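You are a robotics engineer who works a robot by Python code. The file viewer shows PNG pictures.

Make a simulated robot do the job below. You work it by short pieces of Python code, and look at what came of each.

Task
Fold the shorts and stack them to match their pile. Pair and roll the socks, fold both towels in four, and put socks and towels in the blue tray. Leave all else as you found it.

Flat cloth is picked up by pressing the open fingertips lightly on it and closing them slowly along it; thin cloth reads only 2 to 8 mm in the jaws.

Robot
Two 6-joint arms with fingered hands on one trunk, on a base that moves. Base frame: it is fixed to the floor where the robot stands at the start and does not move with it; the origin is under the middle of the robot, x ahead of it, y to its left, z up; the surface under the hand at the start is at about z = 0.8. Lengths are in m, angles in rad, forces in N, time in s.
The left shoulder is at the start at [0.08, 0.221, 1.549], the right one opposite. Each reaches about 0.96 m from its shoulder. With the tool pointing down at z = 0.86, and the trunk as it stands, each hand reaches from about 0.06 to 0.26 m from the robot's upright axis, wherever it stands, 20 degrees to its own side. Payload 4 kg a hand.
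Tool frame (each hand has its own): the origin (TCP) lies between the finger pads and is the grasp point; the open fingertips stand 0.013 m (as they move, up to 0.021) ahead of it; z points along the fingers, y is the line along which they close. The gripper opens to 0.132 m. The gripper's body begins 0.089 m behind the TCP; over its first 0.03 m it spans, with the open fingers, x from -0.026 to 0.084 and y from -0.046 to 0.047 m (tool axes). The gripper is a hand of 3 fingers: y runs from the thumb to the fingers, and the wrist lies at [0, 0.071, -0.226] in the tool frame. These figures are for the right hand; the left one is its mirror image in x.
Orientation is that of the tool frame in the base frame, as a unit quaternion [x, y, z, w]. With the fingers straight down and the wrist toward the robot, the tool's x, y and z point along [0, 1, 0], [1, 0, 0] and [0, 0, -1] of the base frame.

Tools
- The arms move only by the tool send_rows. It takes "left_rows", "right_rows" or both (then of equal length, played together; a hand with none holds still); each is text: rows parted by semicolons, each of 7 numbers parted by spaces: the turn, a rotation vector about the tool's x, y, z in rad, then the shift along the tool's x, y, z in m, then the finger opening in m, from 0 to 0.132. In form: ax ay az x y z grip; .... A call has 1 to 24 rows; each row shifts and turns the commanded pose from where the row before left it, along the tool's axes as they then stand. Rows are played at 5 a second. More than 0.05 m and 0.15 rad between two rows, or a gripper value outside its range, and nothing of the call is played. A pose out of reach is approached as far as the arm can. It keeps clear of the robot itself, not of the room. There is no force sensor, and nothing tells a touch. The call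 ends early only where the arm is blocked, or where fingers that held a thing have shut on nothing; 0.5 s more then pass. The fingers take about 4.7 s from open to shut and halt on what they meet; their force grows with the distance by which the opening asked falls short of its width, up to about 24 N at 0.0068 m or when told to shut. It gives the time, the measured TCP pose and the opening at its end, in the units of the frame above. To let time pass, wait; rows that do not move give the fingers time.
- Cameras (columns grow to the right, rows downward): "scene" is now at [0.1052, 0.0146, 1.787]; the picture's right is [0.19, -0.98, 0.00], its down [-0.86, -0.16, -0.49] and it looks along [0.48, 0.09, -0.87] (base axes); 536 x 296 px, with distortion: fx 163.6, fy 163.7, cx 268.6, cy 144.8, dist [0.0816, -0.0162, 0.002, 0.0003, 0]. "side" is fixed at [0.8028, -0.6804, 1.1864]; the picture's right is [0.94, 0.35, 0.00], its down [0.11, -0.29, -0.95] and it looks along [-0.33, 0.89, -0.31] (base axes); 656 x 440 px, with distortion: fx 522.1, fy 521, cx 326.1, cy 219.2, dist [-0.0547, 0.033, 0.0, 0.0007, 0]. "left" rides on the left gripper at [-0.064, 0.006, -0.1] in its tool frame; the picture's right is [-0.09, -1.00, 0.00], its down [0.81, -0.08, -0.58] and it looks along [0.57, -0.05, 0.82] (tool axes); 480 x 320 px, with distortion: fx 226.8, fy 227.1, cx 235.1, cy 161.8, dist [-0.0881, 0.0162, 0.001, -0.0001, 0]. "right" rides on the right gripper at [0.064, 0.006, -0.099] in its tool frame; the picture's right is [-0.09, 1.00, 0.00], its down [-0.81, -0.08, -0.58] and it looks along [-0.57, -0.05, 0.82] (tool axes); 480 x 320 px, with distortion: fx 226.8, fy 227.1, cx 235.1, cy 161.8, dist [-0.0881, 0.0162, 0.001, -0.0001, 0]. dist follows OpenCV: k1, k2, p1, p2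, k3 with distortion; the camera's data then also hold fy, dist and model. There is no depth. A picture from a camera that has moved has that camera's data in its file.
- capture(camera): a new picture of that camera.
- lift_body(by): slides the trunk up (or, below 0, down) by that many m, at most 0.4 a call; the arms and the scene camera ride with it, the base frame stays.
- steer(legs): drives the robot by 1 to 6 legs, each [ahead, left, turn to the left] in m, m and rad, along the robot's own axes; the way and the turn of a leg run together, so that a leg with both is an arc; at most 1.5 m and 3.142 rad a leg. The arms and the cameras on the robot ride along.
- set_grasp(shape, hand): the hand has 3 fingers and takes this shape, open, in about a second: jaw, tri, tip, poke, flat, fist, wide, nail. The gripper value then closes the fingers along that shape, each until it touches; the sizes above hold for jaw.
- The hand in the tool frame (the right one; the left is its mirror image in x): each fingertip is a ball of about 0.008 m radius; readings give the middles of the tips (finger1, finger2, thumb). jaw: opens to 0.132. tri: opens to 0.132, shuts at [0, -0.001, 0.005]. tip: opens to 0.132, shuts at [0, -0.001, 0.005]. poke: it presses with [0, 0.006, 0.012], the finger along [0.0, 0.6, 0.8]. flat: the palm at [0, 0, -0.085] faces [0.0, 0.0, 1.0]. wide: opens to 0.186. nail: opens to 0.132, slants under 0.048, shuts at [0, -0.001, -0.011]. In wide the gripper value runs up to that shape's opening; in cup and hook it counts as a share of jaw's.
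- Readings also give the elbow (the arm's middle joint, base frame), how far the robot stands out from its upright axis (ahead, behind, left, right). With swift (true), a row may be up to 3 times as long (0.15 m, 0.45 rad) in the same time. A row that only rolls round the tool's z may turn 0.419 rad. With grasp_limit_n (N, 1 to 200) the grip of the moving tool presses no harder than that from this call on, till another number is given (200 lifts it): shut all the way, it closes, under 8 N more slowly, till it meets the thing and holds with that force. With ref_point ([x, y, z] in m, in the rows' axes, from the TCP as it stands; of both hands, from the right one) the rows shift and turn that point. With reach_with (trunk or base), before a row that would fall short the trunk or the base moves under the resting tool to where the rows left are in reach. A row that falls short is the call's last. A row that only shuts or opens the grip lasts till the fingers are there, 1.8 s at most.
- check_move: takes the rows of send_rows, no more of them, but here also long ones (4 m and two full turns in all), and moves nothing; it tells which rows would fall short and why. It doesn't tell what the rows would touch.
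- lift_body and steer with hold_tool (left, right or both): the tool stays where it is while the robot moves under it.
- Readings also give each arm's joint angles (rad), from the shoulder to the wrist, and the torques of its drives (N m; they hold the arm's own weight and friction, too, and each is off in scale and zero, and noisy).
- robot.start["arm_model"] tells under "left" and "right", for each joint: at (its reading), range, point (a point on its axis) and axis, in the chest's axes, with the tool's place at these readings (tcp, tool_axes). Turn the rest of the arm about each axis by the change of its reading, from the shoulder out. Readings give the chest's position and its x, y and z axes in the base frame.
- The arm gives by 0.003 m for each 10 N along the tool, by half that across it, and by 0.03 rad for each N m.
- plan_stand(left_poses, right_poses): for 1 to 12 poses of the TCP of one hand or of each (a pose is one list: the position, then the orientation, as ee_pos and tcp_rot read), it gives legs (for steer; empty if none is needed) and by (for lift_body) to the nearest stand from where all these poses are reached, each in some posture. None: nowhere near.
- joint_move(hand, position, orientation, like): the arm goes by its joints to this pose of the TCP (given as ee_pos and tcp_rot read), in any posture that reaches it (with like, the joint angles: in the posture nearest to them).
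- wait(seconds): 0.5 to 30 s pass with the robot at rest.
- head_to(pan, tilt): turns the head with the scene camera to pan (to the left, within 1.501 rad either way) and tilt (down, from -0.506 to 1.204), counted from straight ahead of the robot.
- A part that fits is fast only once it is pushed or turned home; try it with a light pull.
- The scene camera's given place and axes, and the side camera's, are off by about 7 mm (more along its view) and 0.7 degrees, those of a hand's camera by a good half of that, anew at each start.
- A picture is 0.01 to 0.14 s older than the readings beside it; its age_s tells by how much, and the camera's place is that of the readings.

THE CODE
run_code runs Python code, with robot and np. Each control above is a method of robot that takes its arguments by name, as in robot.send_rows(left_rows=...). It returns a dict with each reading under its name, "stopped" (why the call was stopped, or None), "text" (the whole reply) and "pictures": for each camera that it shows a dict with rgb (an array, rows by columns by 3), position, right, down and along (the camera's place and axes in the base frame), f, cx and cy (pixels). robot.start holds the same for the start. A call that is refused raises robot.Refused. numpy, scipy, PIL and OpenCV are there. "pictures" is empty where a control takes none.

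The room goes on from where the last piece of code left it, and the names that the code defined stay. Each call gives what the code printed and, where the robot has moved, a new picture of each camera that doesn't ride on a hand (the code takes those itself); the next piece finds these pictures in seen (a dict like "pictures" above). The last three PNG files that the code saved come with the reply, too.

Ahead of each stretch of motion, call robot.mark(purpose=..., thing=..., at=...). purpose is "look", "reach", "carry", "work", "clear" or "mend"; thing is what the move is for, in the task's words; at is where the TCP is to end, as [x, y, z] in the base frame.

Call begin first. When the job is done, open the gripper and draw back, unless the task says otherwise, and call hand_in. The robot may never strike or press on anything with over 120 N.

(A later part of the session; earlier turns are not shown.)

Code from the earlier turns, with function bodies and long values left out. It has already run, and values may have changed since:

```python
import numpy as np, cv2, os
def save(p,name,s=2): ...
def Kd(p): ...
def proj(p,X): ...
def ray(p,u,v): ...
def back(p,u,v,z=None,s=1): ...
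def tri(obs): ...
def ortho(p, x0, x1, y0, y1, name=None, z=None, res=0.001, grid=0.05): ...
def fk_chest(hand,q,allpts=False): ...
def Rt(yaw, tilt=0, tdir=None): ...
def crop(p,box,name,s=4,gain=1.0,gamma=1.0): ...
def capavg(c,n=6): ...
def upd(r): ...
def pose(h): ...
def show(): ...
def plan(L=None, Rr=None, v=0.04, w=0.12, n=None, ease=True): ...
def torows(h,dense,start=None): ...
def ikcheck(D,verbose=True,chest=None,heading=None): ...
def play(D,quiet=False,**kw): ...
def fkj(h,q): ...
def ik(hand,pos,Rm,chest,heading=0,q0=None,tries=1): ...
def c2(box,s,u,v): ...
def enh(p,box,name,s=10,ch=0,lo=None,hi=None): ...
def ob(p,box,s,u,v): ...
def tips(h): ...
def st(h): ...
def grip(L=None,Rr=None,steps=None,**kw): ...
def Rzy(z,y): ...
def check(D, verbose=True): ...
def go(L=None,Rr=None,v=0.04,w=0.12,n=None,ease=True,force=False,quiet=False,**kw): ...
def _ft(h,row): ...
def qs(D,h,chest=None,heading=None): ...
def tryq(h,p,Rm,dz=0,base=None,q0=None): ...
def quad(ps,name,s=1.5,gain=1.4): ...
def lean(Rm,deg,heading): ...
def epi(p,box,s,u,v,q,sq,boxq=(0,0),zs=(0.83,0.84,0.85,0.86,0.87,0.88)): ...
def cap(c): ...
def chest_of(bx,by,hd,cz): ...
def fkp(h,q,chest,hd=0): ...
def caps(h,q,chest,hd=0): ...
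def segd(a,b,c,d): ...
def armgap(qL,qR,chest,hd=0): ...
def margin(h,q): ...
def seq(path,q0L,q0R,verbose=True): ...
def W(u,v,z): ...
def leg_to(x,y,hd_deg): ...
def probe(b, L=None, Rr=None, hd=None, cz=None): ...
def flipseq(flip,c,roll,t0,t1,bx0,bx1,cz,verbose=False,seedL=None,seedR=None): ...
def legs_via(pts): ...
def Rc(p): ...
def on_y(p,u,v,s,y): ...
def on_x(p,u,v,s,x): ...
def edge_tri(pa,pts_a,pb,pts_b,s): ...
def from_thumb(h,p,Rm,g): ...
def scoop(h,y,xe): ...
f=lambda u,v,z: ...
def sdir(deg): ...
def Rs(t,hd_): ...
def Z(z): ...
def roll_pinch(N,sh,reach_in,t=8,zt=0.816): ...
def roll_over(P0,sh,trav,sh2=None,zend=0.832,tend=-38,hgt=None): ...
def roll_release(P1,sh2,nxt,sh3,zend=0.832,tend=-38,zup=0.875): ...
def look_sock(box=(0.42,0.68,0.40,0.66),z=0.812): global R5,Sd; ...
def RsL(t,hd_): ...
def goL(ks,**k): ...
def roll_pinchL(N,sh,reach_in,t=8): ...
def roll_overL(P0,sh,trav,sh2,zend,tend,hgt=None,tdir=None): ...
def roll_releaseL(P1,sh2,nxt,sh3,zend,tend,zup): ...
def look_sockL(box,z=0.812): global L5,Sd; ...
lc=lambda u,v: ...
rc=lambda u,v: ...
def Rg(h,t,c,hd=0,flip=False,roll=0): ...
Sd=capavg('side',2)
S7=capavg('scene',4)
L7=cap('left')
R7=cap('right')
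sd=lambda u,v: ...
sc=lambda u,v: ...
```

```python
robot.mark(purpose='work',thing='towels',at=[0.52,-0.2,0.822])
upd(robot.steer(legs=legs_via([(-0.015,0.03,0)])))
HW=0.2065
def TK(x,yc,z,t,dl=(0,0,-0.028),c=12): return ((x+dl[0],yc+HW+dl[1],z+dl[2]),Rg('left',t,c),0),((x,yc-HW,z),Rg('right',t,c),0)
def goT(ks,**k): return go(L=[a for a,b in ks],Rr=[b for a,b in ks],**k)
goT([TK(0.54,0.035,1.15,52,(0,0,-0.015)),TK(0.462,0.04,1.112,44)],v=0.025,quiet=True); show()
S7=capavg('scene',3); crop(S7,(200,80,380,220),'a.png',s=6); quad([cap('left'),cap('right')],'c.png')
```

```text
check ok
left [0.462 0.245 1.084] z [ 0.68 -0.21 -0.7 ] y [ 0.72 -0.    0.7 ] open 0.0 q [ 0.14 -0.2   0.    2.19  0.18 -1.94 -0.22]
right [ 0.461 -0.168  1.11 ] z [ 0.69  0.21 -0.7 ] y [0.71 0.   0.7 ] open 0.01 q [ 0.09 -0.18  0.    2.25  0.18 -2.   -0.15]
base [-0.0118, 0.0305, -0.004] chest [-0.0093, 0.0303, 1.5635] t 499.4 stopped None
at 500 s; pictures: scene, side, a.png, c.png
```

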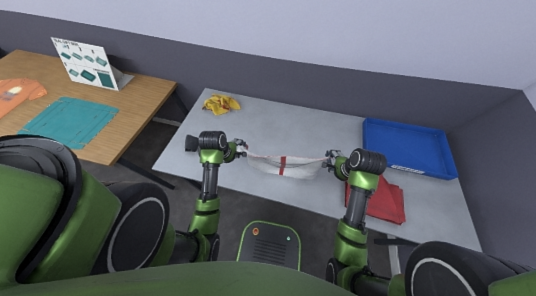

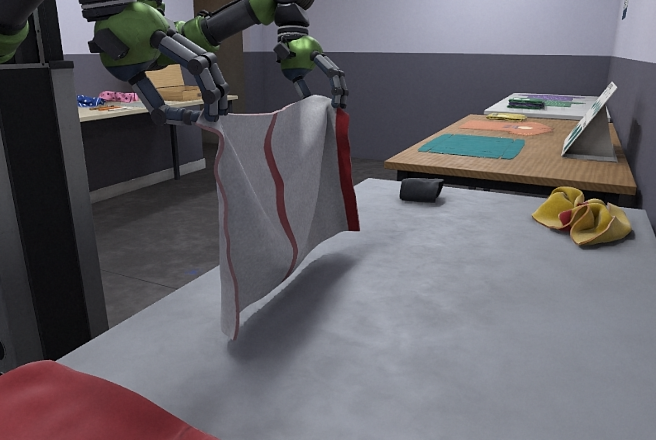

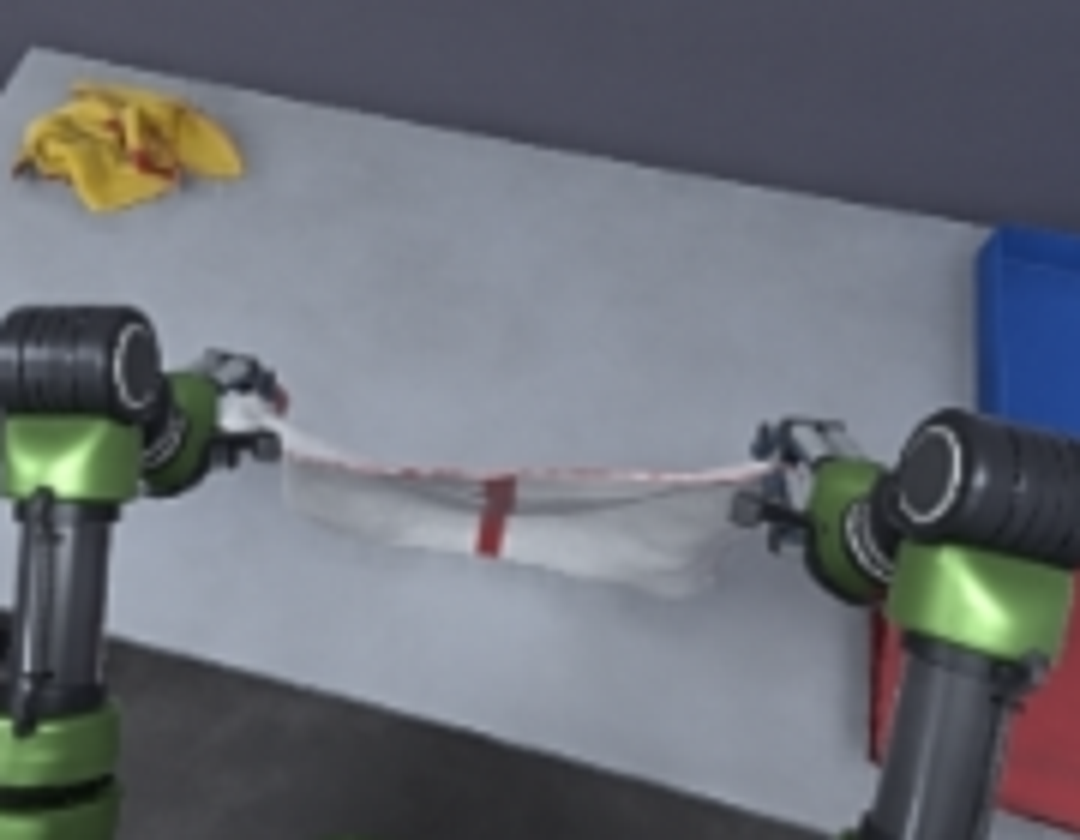

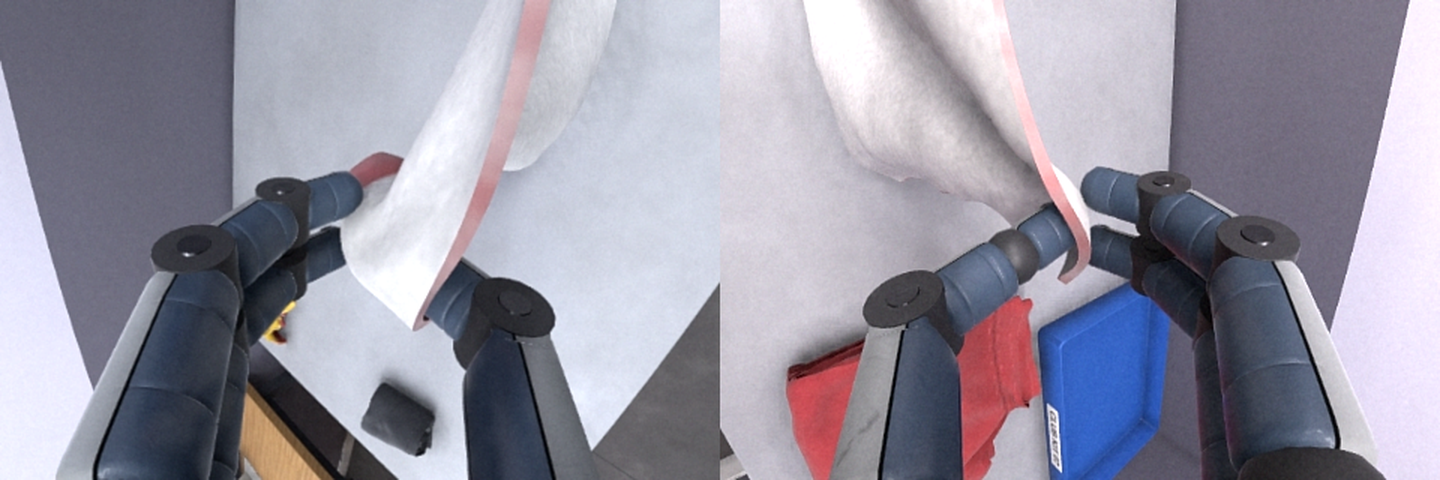

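```python
Sd=capavg('side',3); L7=capavg('left',2); S7=capavg('scene',5)
crop(Sd,(270,60,390,260),'b.png',s=5,gain=1.5); crop(L7,(200,40,400,240),'c.png',s=5,gain=0.9,gamma=1.5); crop(S7,(225,130,285,185),'a.png',s=16,gain=1.1,gamma=1.4)
```

```text
at 503 s; pictures: b.png, c.png, a.png
```

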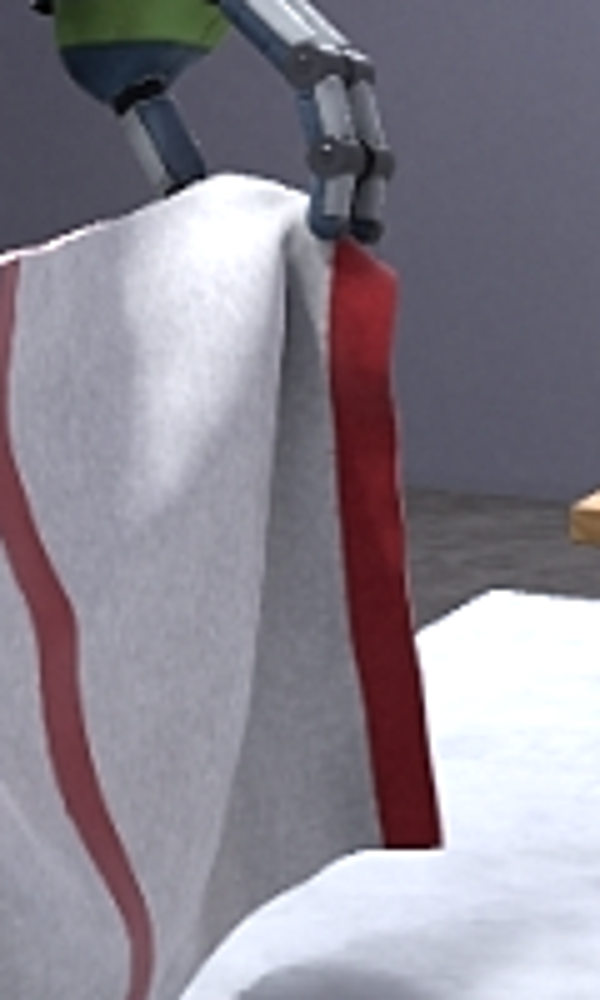

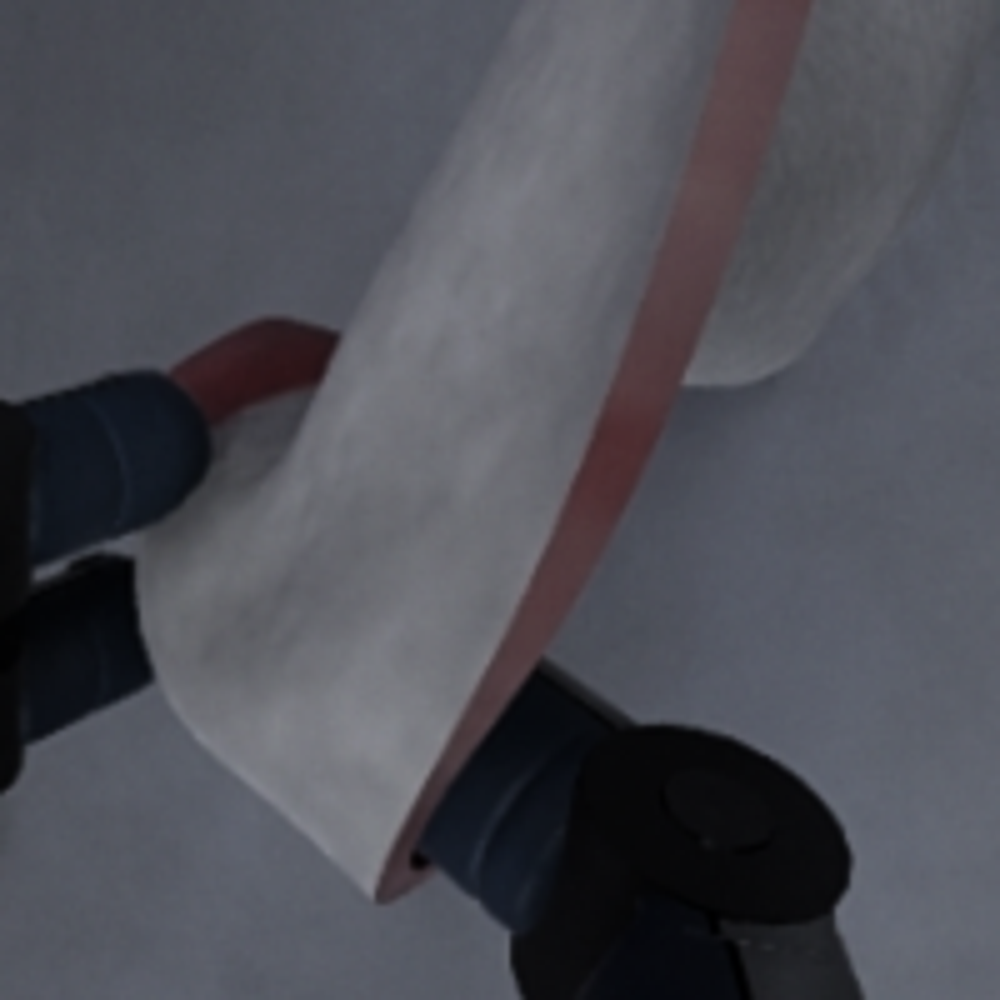

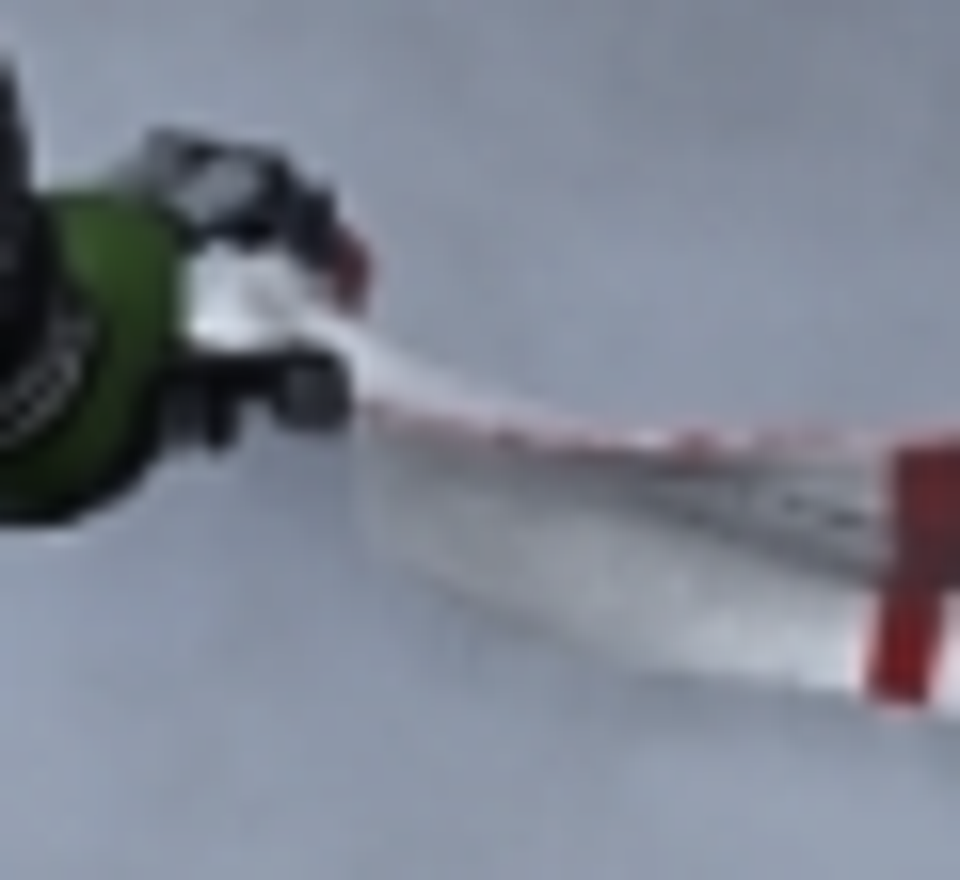

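```python
goT([TK(0.478,0.022,1.082,43),TK(0.51,-0.005,1.06,42),TK(0.57,-0.02,1.02,41)],v=0.018,quiet=True); show()
S7=capavg('scene',4); crop(S7,(200,90,380,220),'a.png',s=6); quad([cap('left'),cap('right')],'c.png'); Sd=cap('side'); crop(Sd,(180,100,460,370),'b.png',s=4,gain=1.3)
```

```text
check ok
left [0.569 0.186 0.992] z [ 0.64 -0.21 -0.74] y [0.75 0.   0.66] open 0.0 q [-0.04  0.07  0.    1.65  0.17 -1.7  -0.07]
right [ 0.569 -0.226  1.021] z [ 0.64  0.21 -0.74] y [ 0.76 -0.    0.65] open 0.0096 q [ 0.2   0.1   0.    1.71  0.17 -1.83 -0.3 ]
base [-0.0119, 0.0305, -0.004] chest [-0.0082, 0.03, 1.5635] t 506.7 stopped None
at 507 s; pictures: scene, side, a.png, c.png, b.png
```

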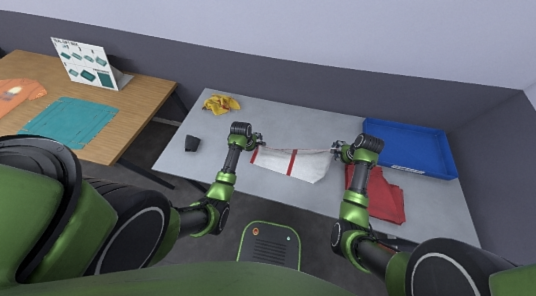

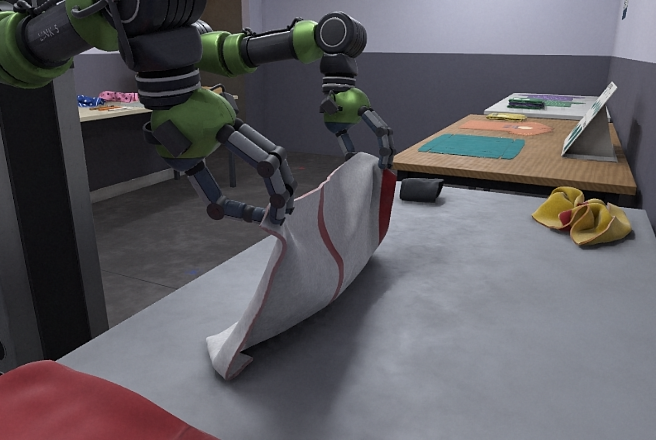

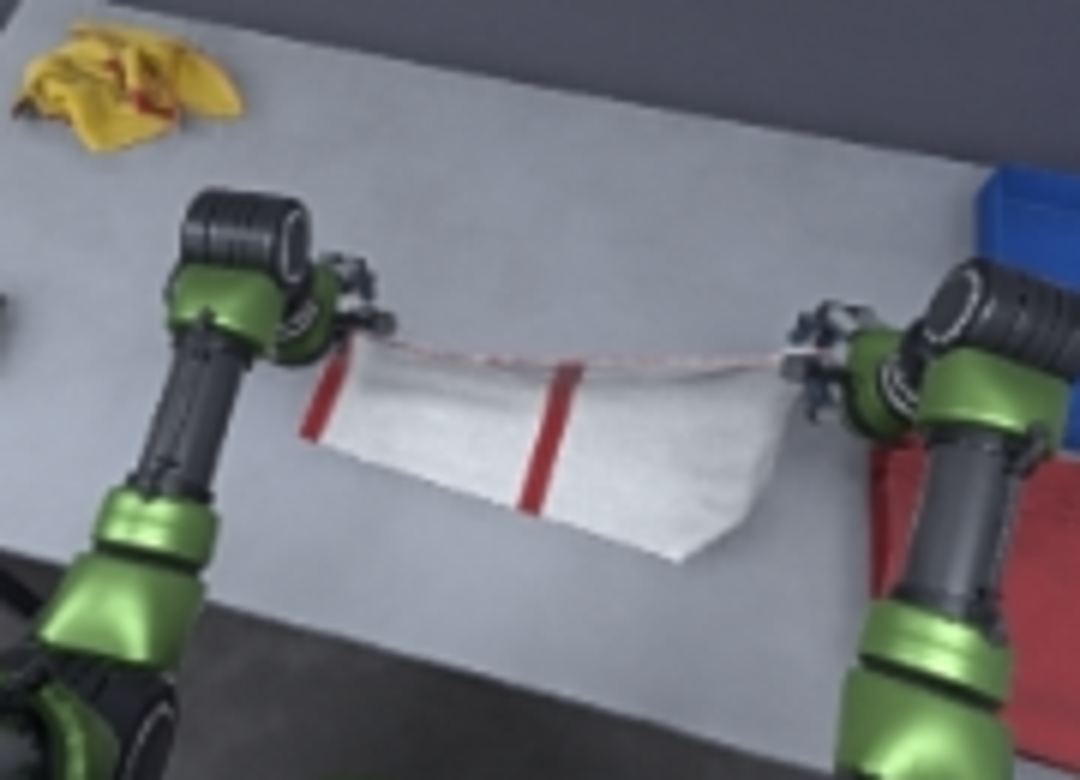

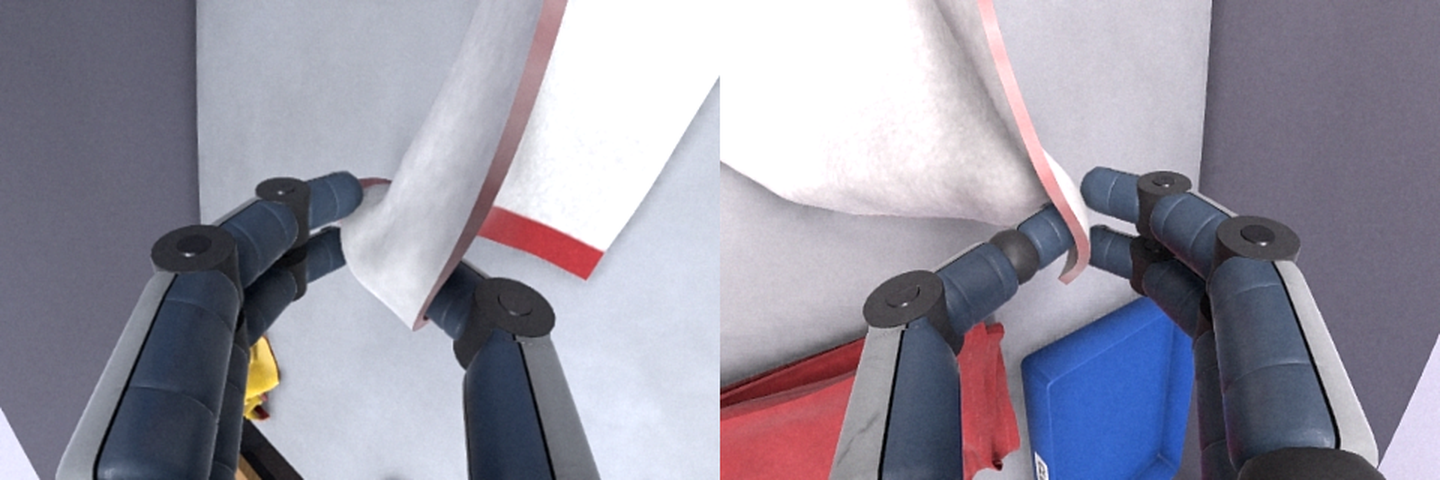

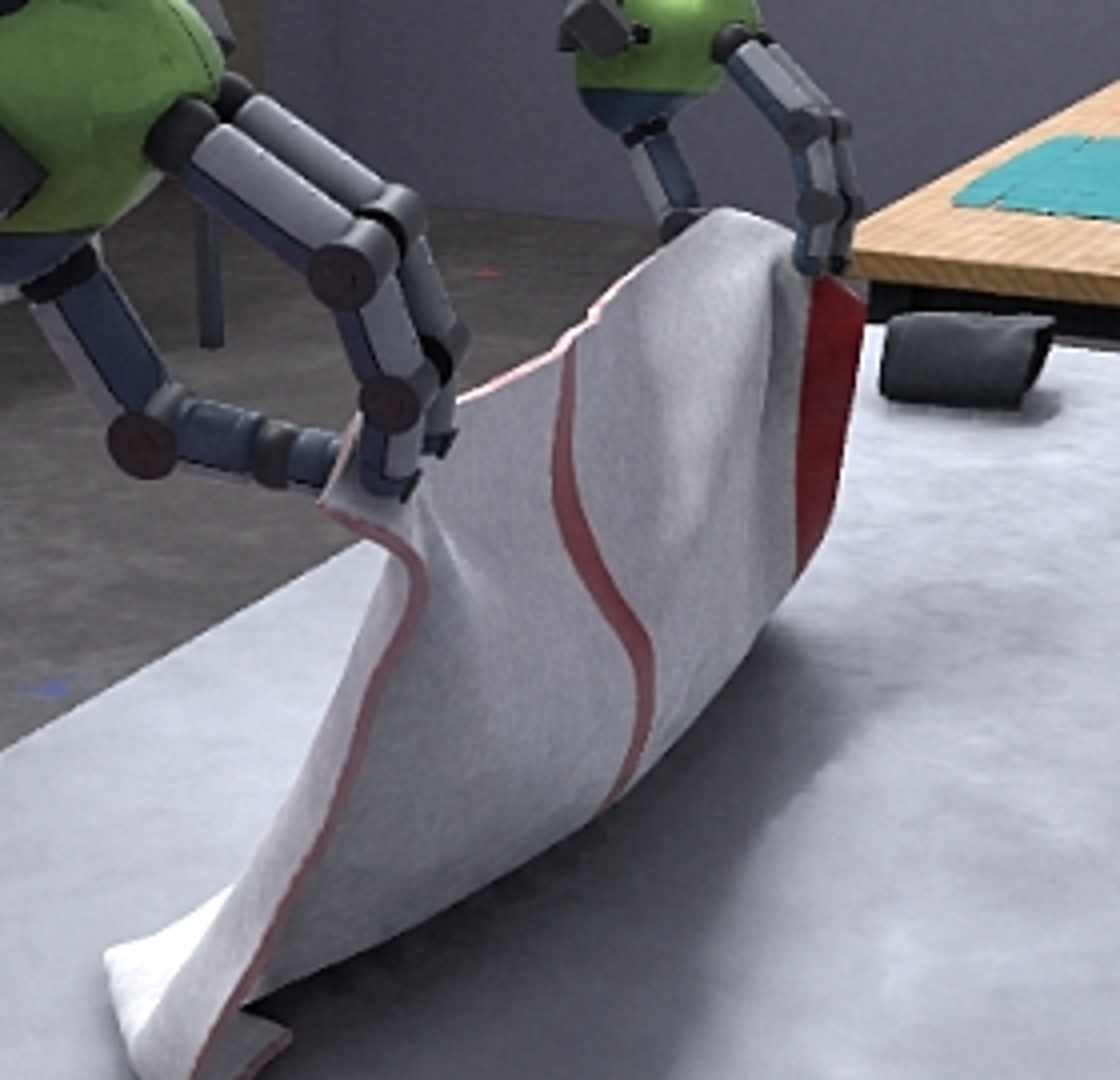

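```python
show()
ps=cap('side'); pc=cap('scene'); pl=cap('left'); pr=cap('right')
import inspect
```

```text
left [0.569 0.186 0.992] z [ 0.64 -0.21 -0.74] y [0.75 0.   0.66] open 0.0 q [-0.04  0.07  0.    1.65  0.17 -1.7  -0.07]
right [ 0.569 -0.226  1.021] z [ 0.64  0.21 -0.74] y [ 0.76 -0.    0.65] open 0.0096 q [ 0.2   0.1   0.    1.71  0.17 -1.83 -0.3 ]
base [-0.0119, 0.0305, -0.004] chest [-0.0082, 0.03, 1.5635] t 506.7 stopped None
at 507 s; pictures: none, as the robot has not moved
```

```python
ps=capavg('side'); pc=capavg('scene'); pl=capavg('left',3); pr=capavg('right',3)
crop(ps,(0,0,656,440),'a.png',2,1.2)
crop(pc,(120,20,440,296),'b.png',4,1.2)
quad([pl,pr],'c.png')
```

```text
at 507 s; pictures: a.png, b.png, c.png
```

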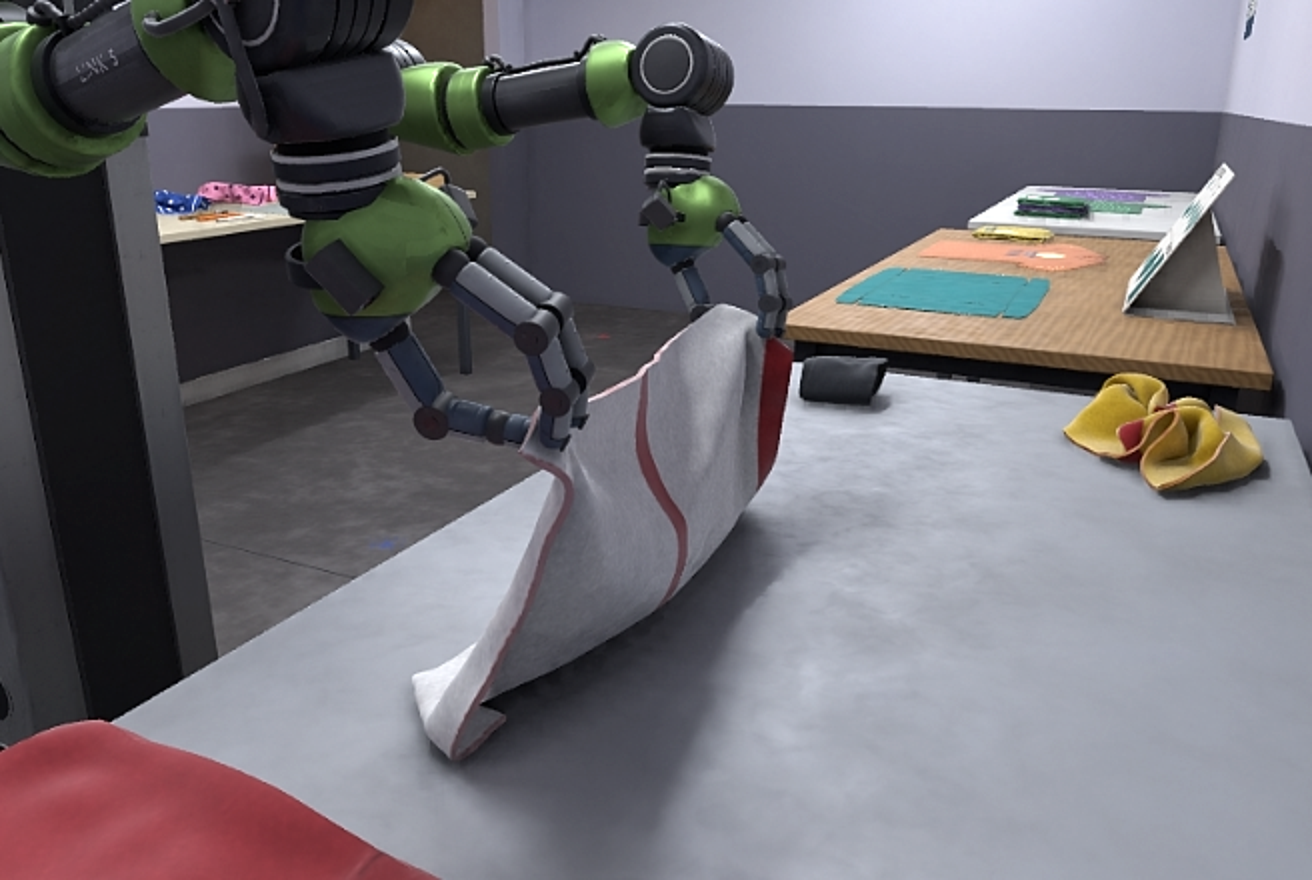

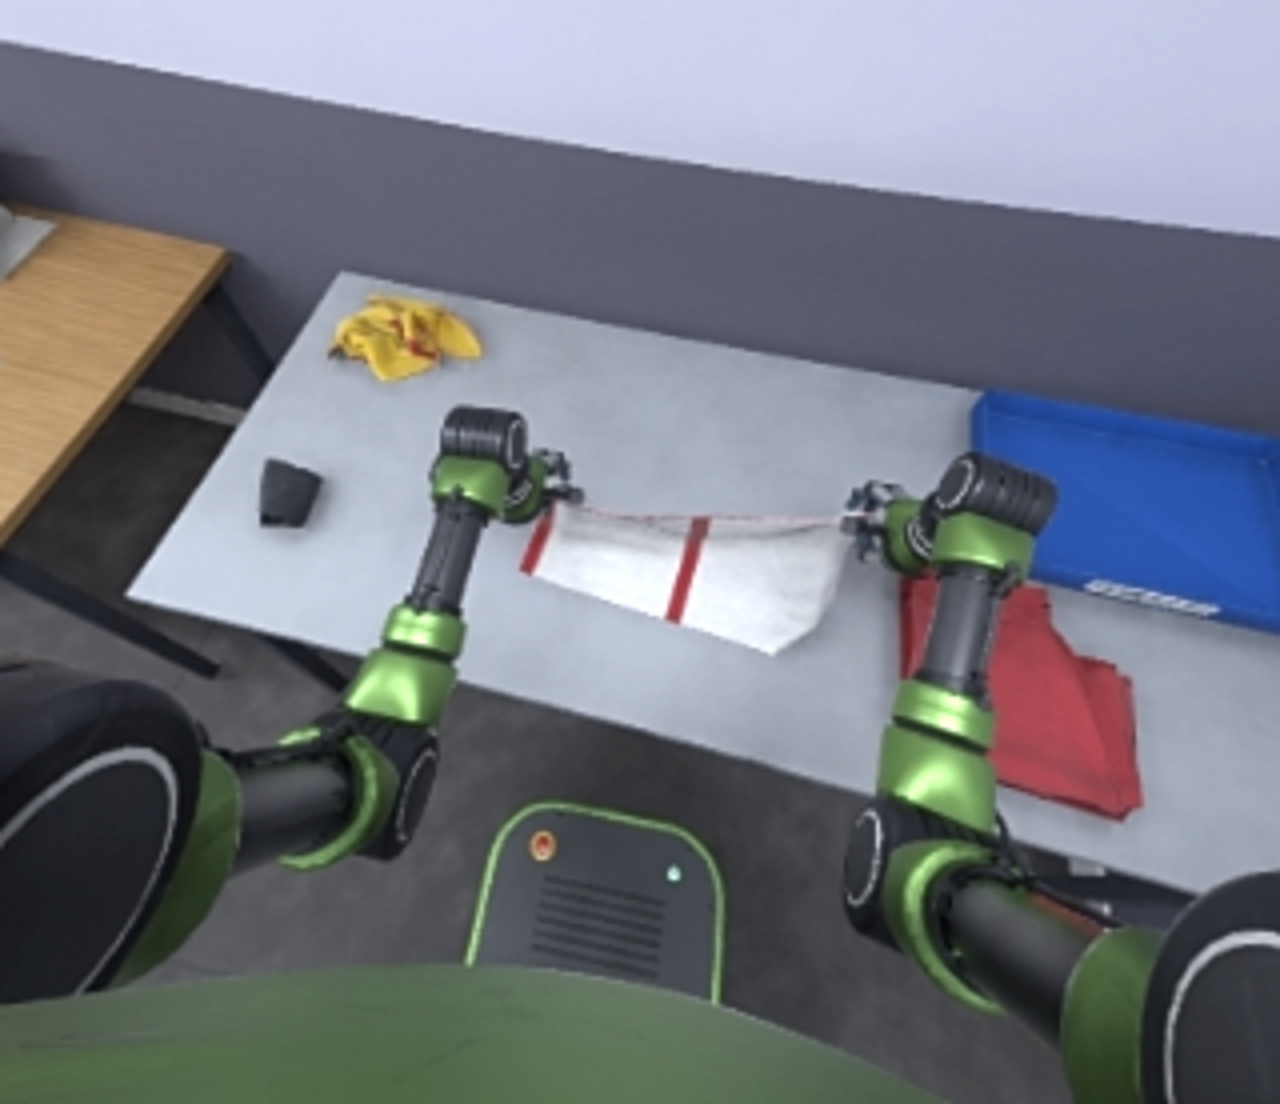

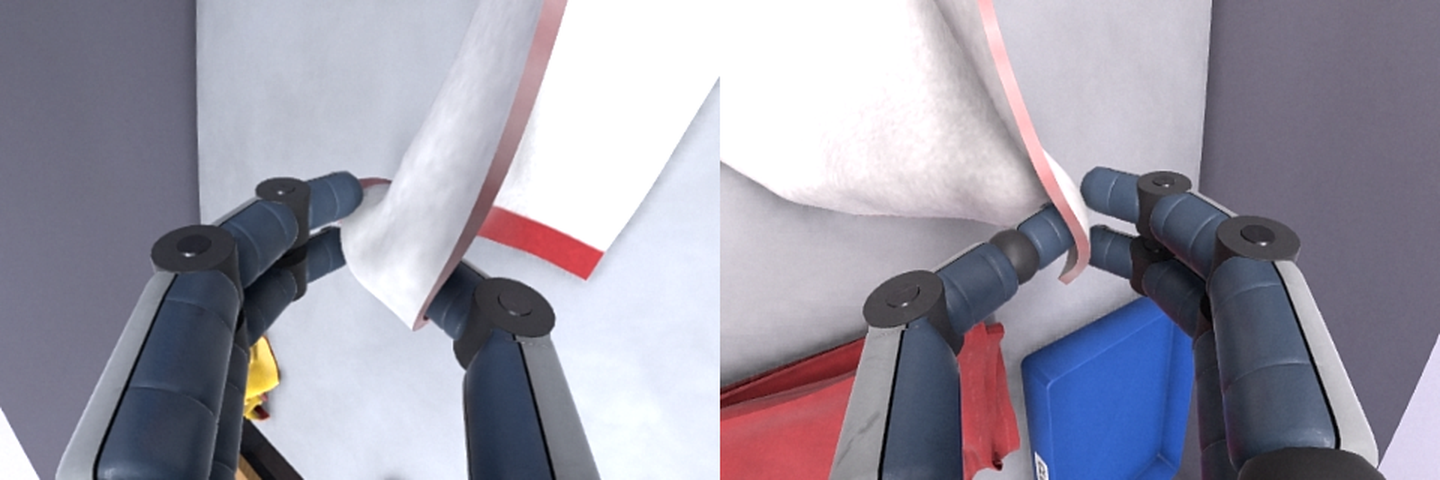

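```python
robot.mark(purpose='mend',thing='white towel',at=[0.52,-0.246,1.10])
goT([TK(0.545,-0.03,1.065,48),TK(0.52,-0.04,1.10,55)],v=0.03)
ps=capavg('side',3); pc=capavg('scene',3); pl=capavg('left',2); pr=capavg('right',2)
crop(ps,(0,0,656,440),'a.png',2,1.2)
crop(pc,(120,20,440,296),'b.png',4,1.2)
quad([pl,pr],'c.png',gain=1.0)
```

```text
left rows 5 bad [] margin 0.31 (5, 0) maxstep 0.11 end q [-0.11 -0.16  0.    2.04  0.13 -1.61 -0.02]
right rows 5 bad [] margin 0.18 (5, 0) maxstep 0.10 end q [ 0.31 -0.1   0.    2.07  0.23 -1.77 -0.4 ]
check ok
left err [-0. -0.  0.] rot 0.004
right err [-0.001 -0.     0.001] rot 0.007
left [0.52  0.166 1.072] z [ 0.8  -0.21 -0.56] y [ 0.58 -0.    0.82] open 0.0 q [-0.12 -0.16  0.    2.05  0.13 -1.62 -0.01]
right [ 0.519 -0.247  1.101] z [ 0.8   0.21 -0.57] y [0.58 0.   0.82] open 0.0096 q [ 0.32 -0.11  0.    2.08  0.23 -1.78 -0.41]
base [-0.0119, 0.0305, -0.004] chest [-0.0095, 0.03, 1.5635] t 509.3 stopped None
at 510 s; pictures: scene, side, a.png, b.png, c.png
```

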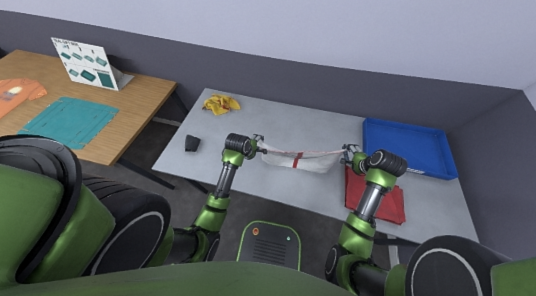

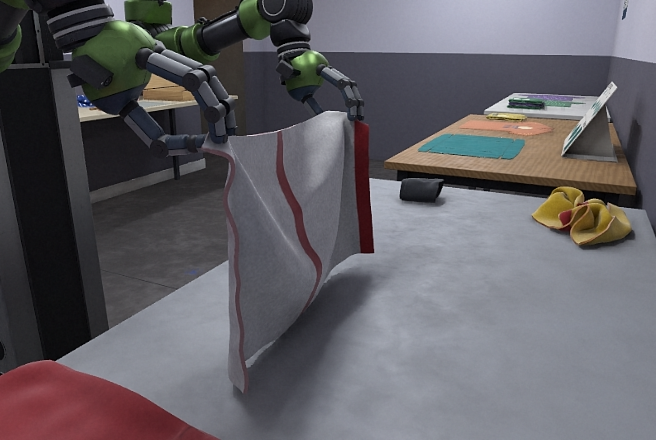

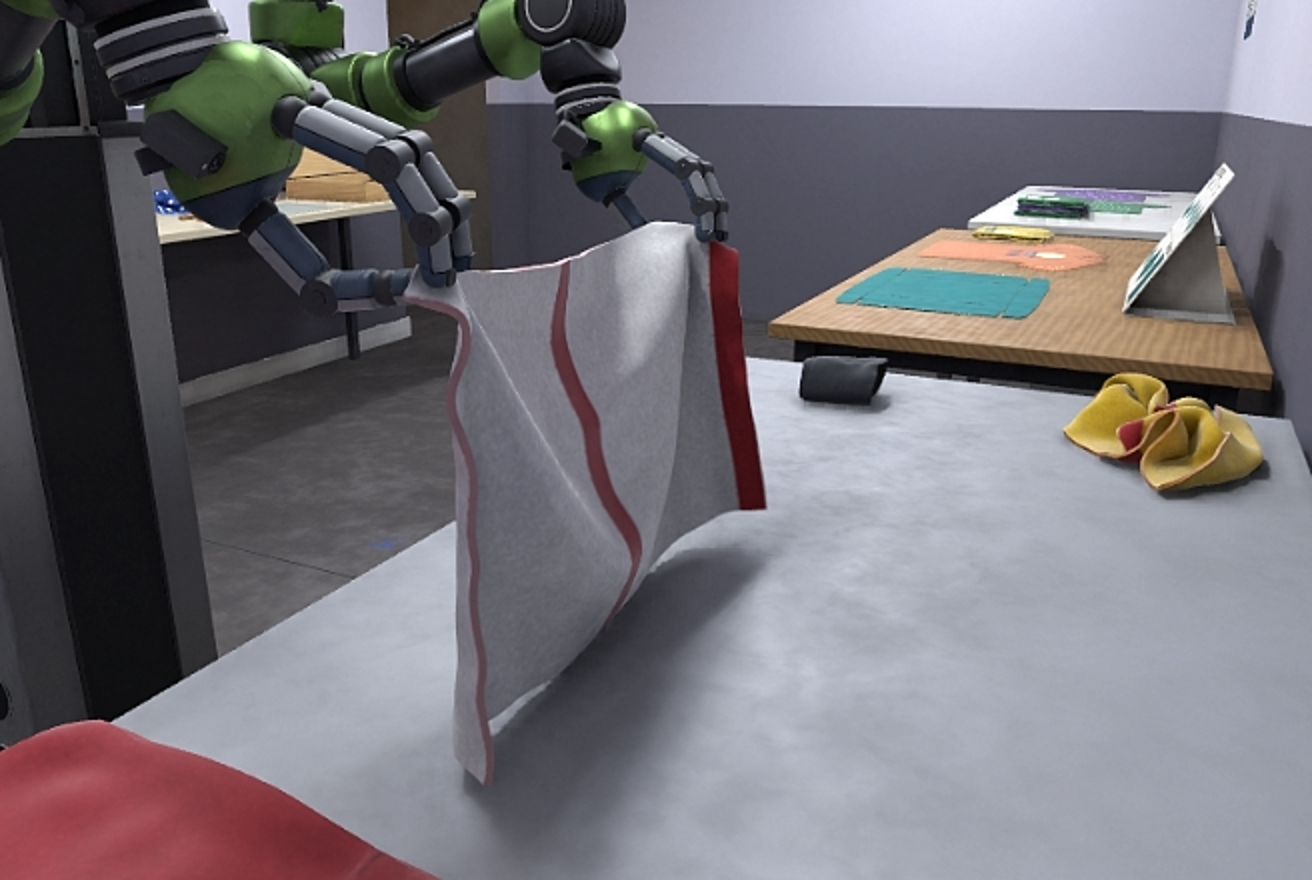

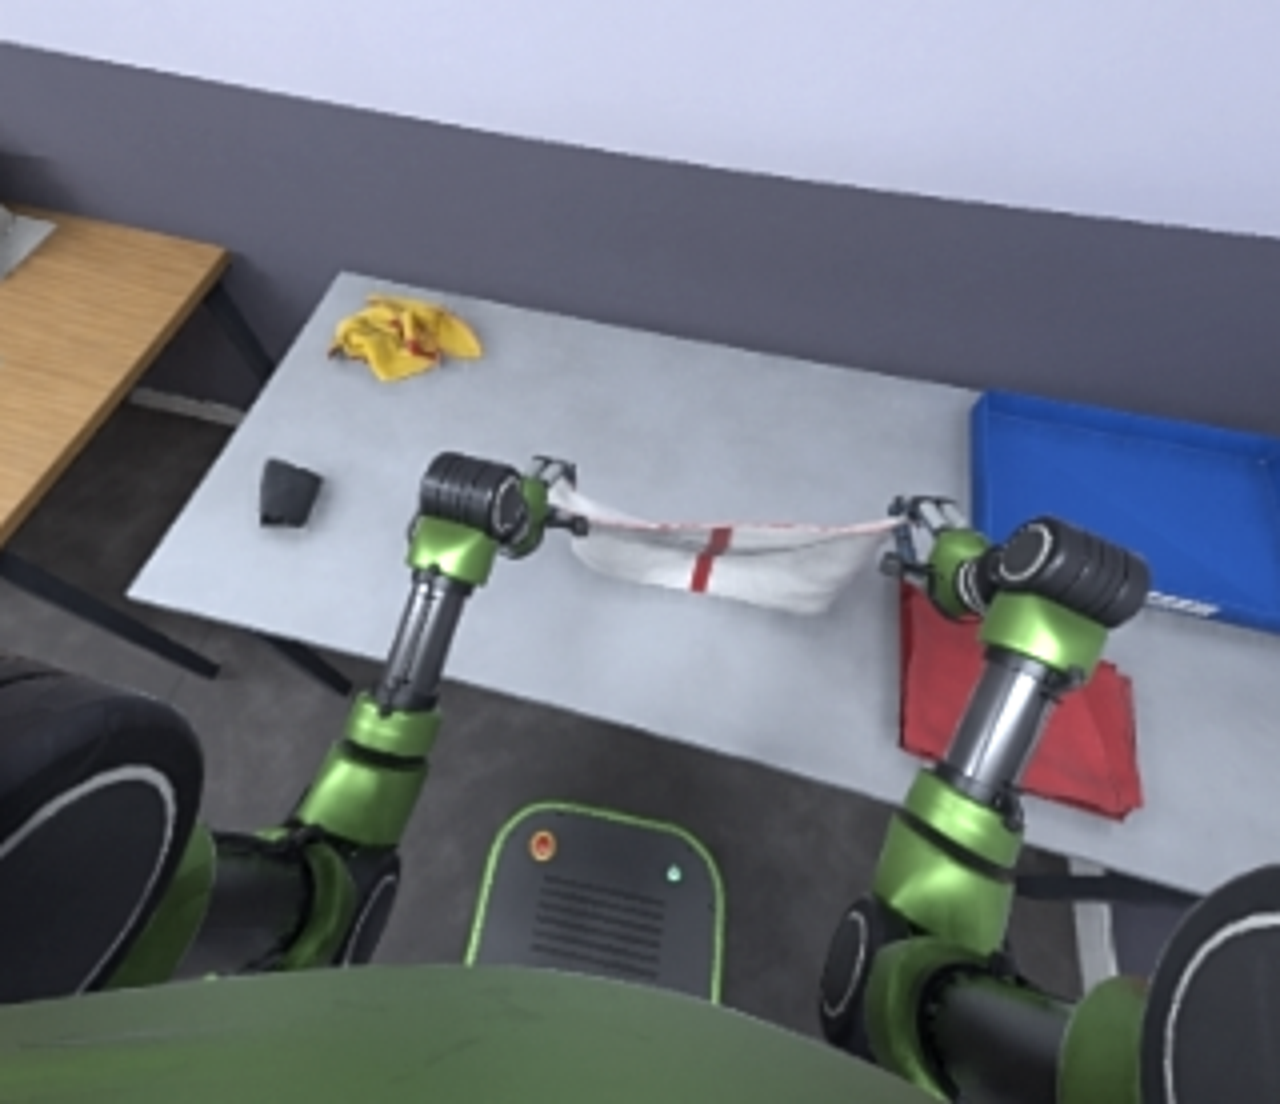

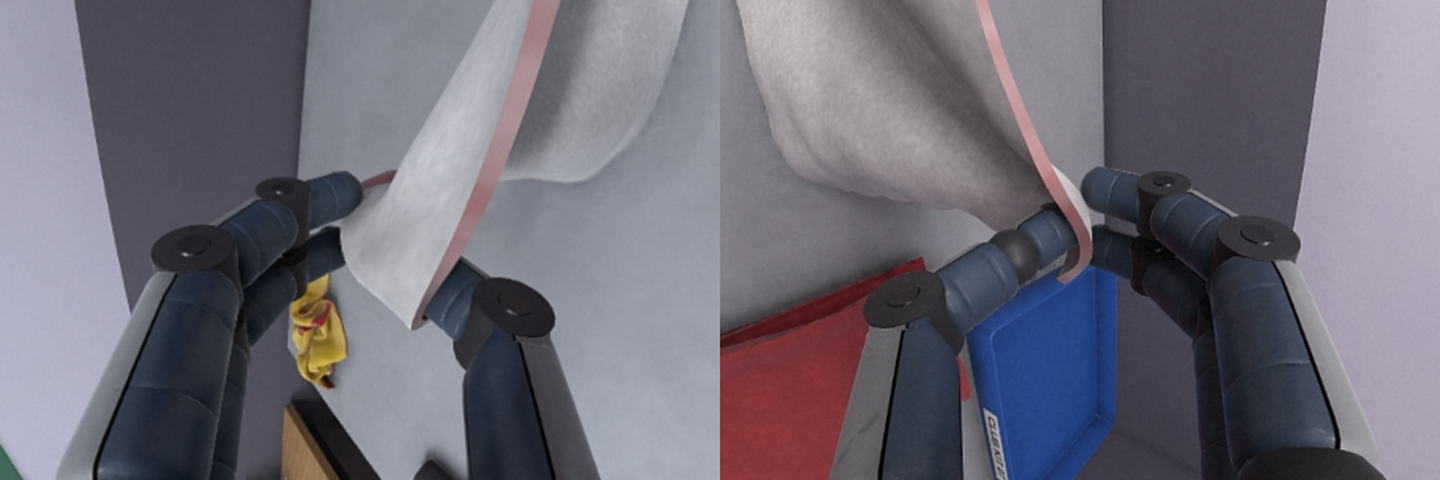

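```python
robot.mark(purpose='work',thing='white towel',at=[0.57,-0.185,1.05])
goT([TK(0.525,-0.03,1.086,52,dl=(0,0,-0.012)),TK(0.545,0.0,1.07,49,dl=(-0.008,0,0.005)),TK(0.575,0.025,1.05,47,dl=(-0.025,-0.002,0.022))],v=0.025)
ps=capavg('side',3); pc=capavg('scene',3); pl=capavg('left',2); pr=capavg('right',2)
crop(ps,(0,0,656,440),'a.png',2,1.2)
quad([pl,pr],'c.png',gain=1.0)
```

```text
left rows 6 bad [] margin 0.18 (5, 5) maxstep 0.06 end q [ 0.08 -0.    0.    1.93  0.17 -1.83 -0.16]
right rows 6 bad [] margin 0.21 (5, 2) maxstep 0.06 end q [ 0.09  0.06  0.    1.8   0.17 -1.76 -0.2 ]
check ok
left err [ 0.001  0.    -0.001] rot 0.002
right err [ 0.001  0.    -0.   ] rot 0.005
left [0.551 0.23  1.071] z [ 0.71 -0.21 -0.67] y [0.68 0.   0.73] open 0.0 q [ 0.07 -0.01  0.    1.94  0.17 -1.83 -0.16]
right [ 0.576 -0.181  1.05 ] z [ 0.72  0.21 -0.66] y [ 0.68 -0.    0.73] open 0.0096 q [ 0.1   0.04  0.    1.82  0.17 -1.76 -0.2 ]
base [-0.0118, 0.0305, -0.004] chest [-0.0086, 0.0302, 1.5635] t 512.5 stopped None
at 513 s; pictures: scene, side, a.png, c.png
```

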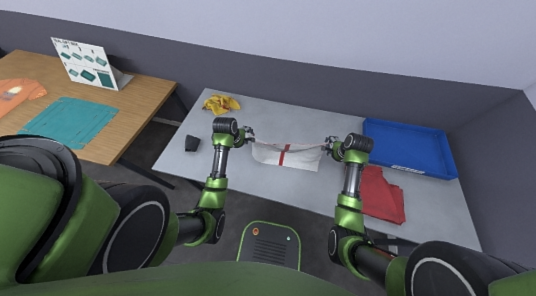

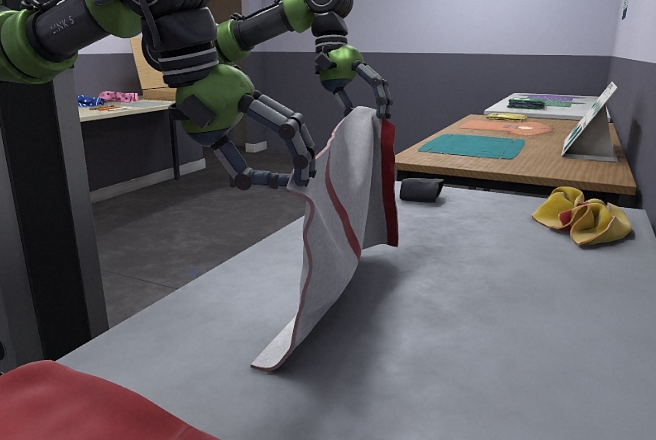

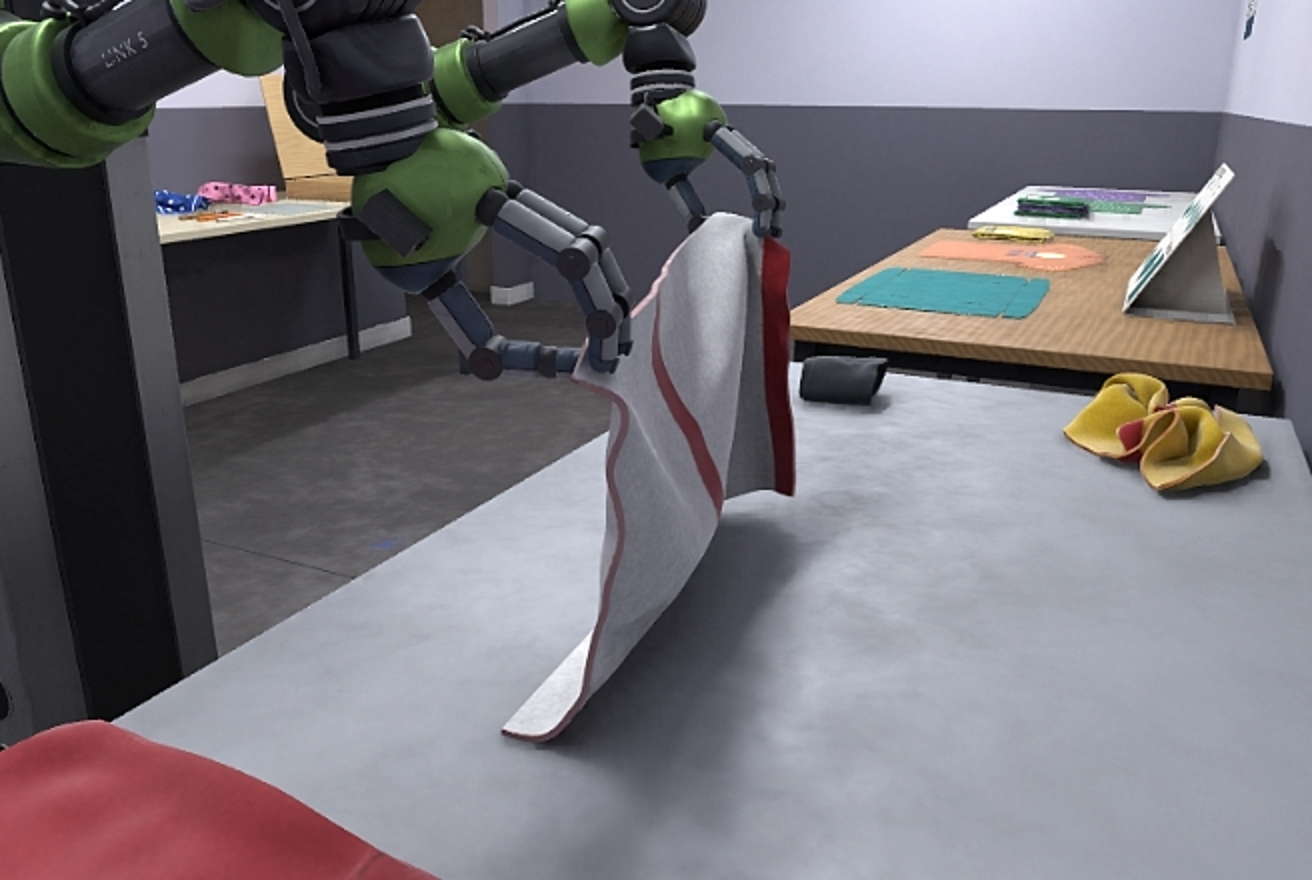

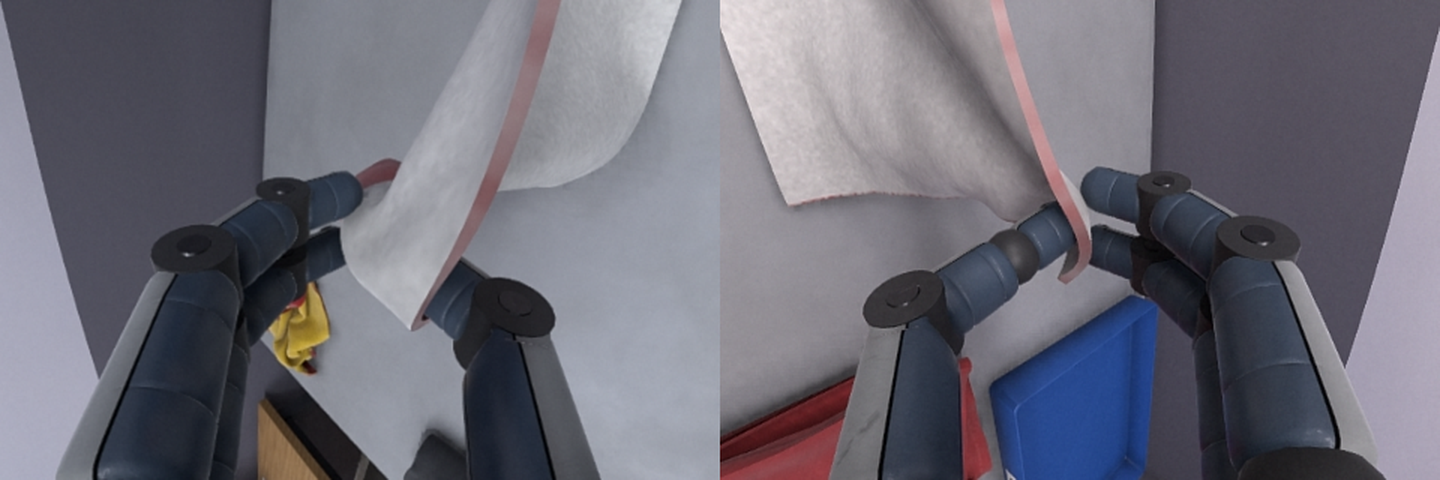

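```python
robot.mark(purpose='work',thing='white towel',at=[0.615,-0.235,1.015])
goT([TK(0.578,0.02,1.044,45,dl=(-0.024,-0.002,0.008)),TK(0.592,-0.005,1.03,42,dl=(-0.01,0,-0.003)),TK(0.615,-0.03,1.015,39,dl=(0.005,0,-0.016))],v=0.025)
ps=capavg('side',3); pc=capavg('scene',3); pl=capavg('left',2); pr=capavg('right',2)
crop(ps,(0,0,656,440),'a.png',2,1.2)
quad([pl,pr],'c.png',gain=1.0)
ortho(pc,0.35,0.8,-0.35,0.35,'b.png',res=0.0007);
```

```text
left rows 6 bad [] margin 0.19 (5, 0) maxstep 0.11 end q [-0.05  0.24  0.    1.46  0.16 -1.72 -0.05]
right rows 6 bad [] margin 0.20 (5, 3) maxstep 0.07 end q [ 0.19  0.25  0.    1.49  0.15 -1.8  -0.3 ]
check ok
left err [-0. -0.  0.] rot 0.005
right err [-0.    -0.001 -0.   ] rot 0.006
left [0.62  0.176 0.999] z [ 0.61 -0.2  -0.76] y [ 0.78 -0.    0.63] open 0.0 q [-0.06  0.23  0.    1.48  0.16 -1.73 -0.05]
right [ 0.615 -0.237  1.015] z [ 0.61  0.21 -0.76] y [0.78 0.   0.63] open 0.0096 q [ 0.2   0.24  0.    1.51  0.15 -1.81 -0.3 ]
base [-0.0118, 0.0305, -0.004] chest [-0.0076, 0.0299, 1.5635] t 514.8 stopped None
at 515 s; pictures: scene, side, a.png, c.png, b.png
```

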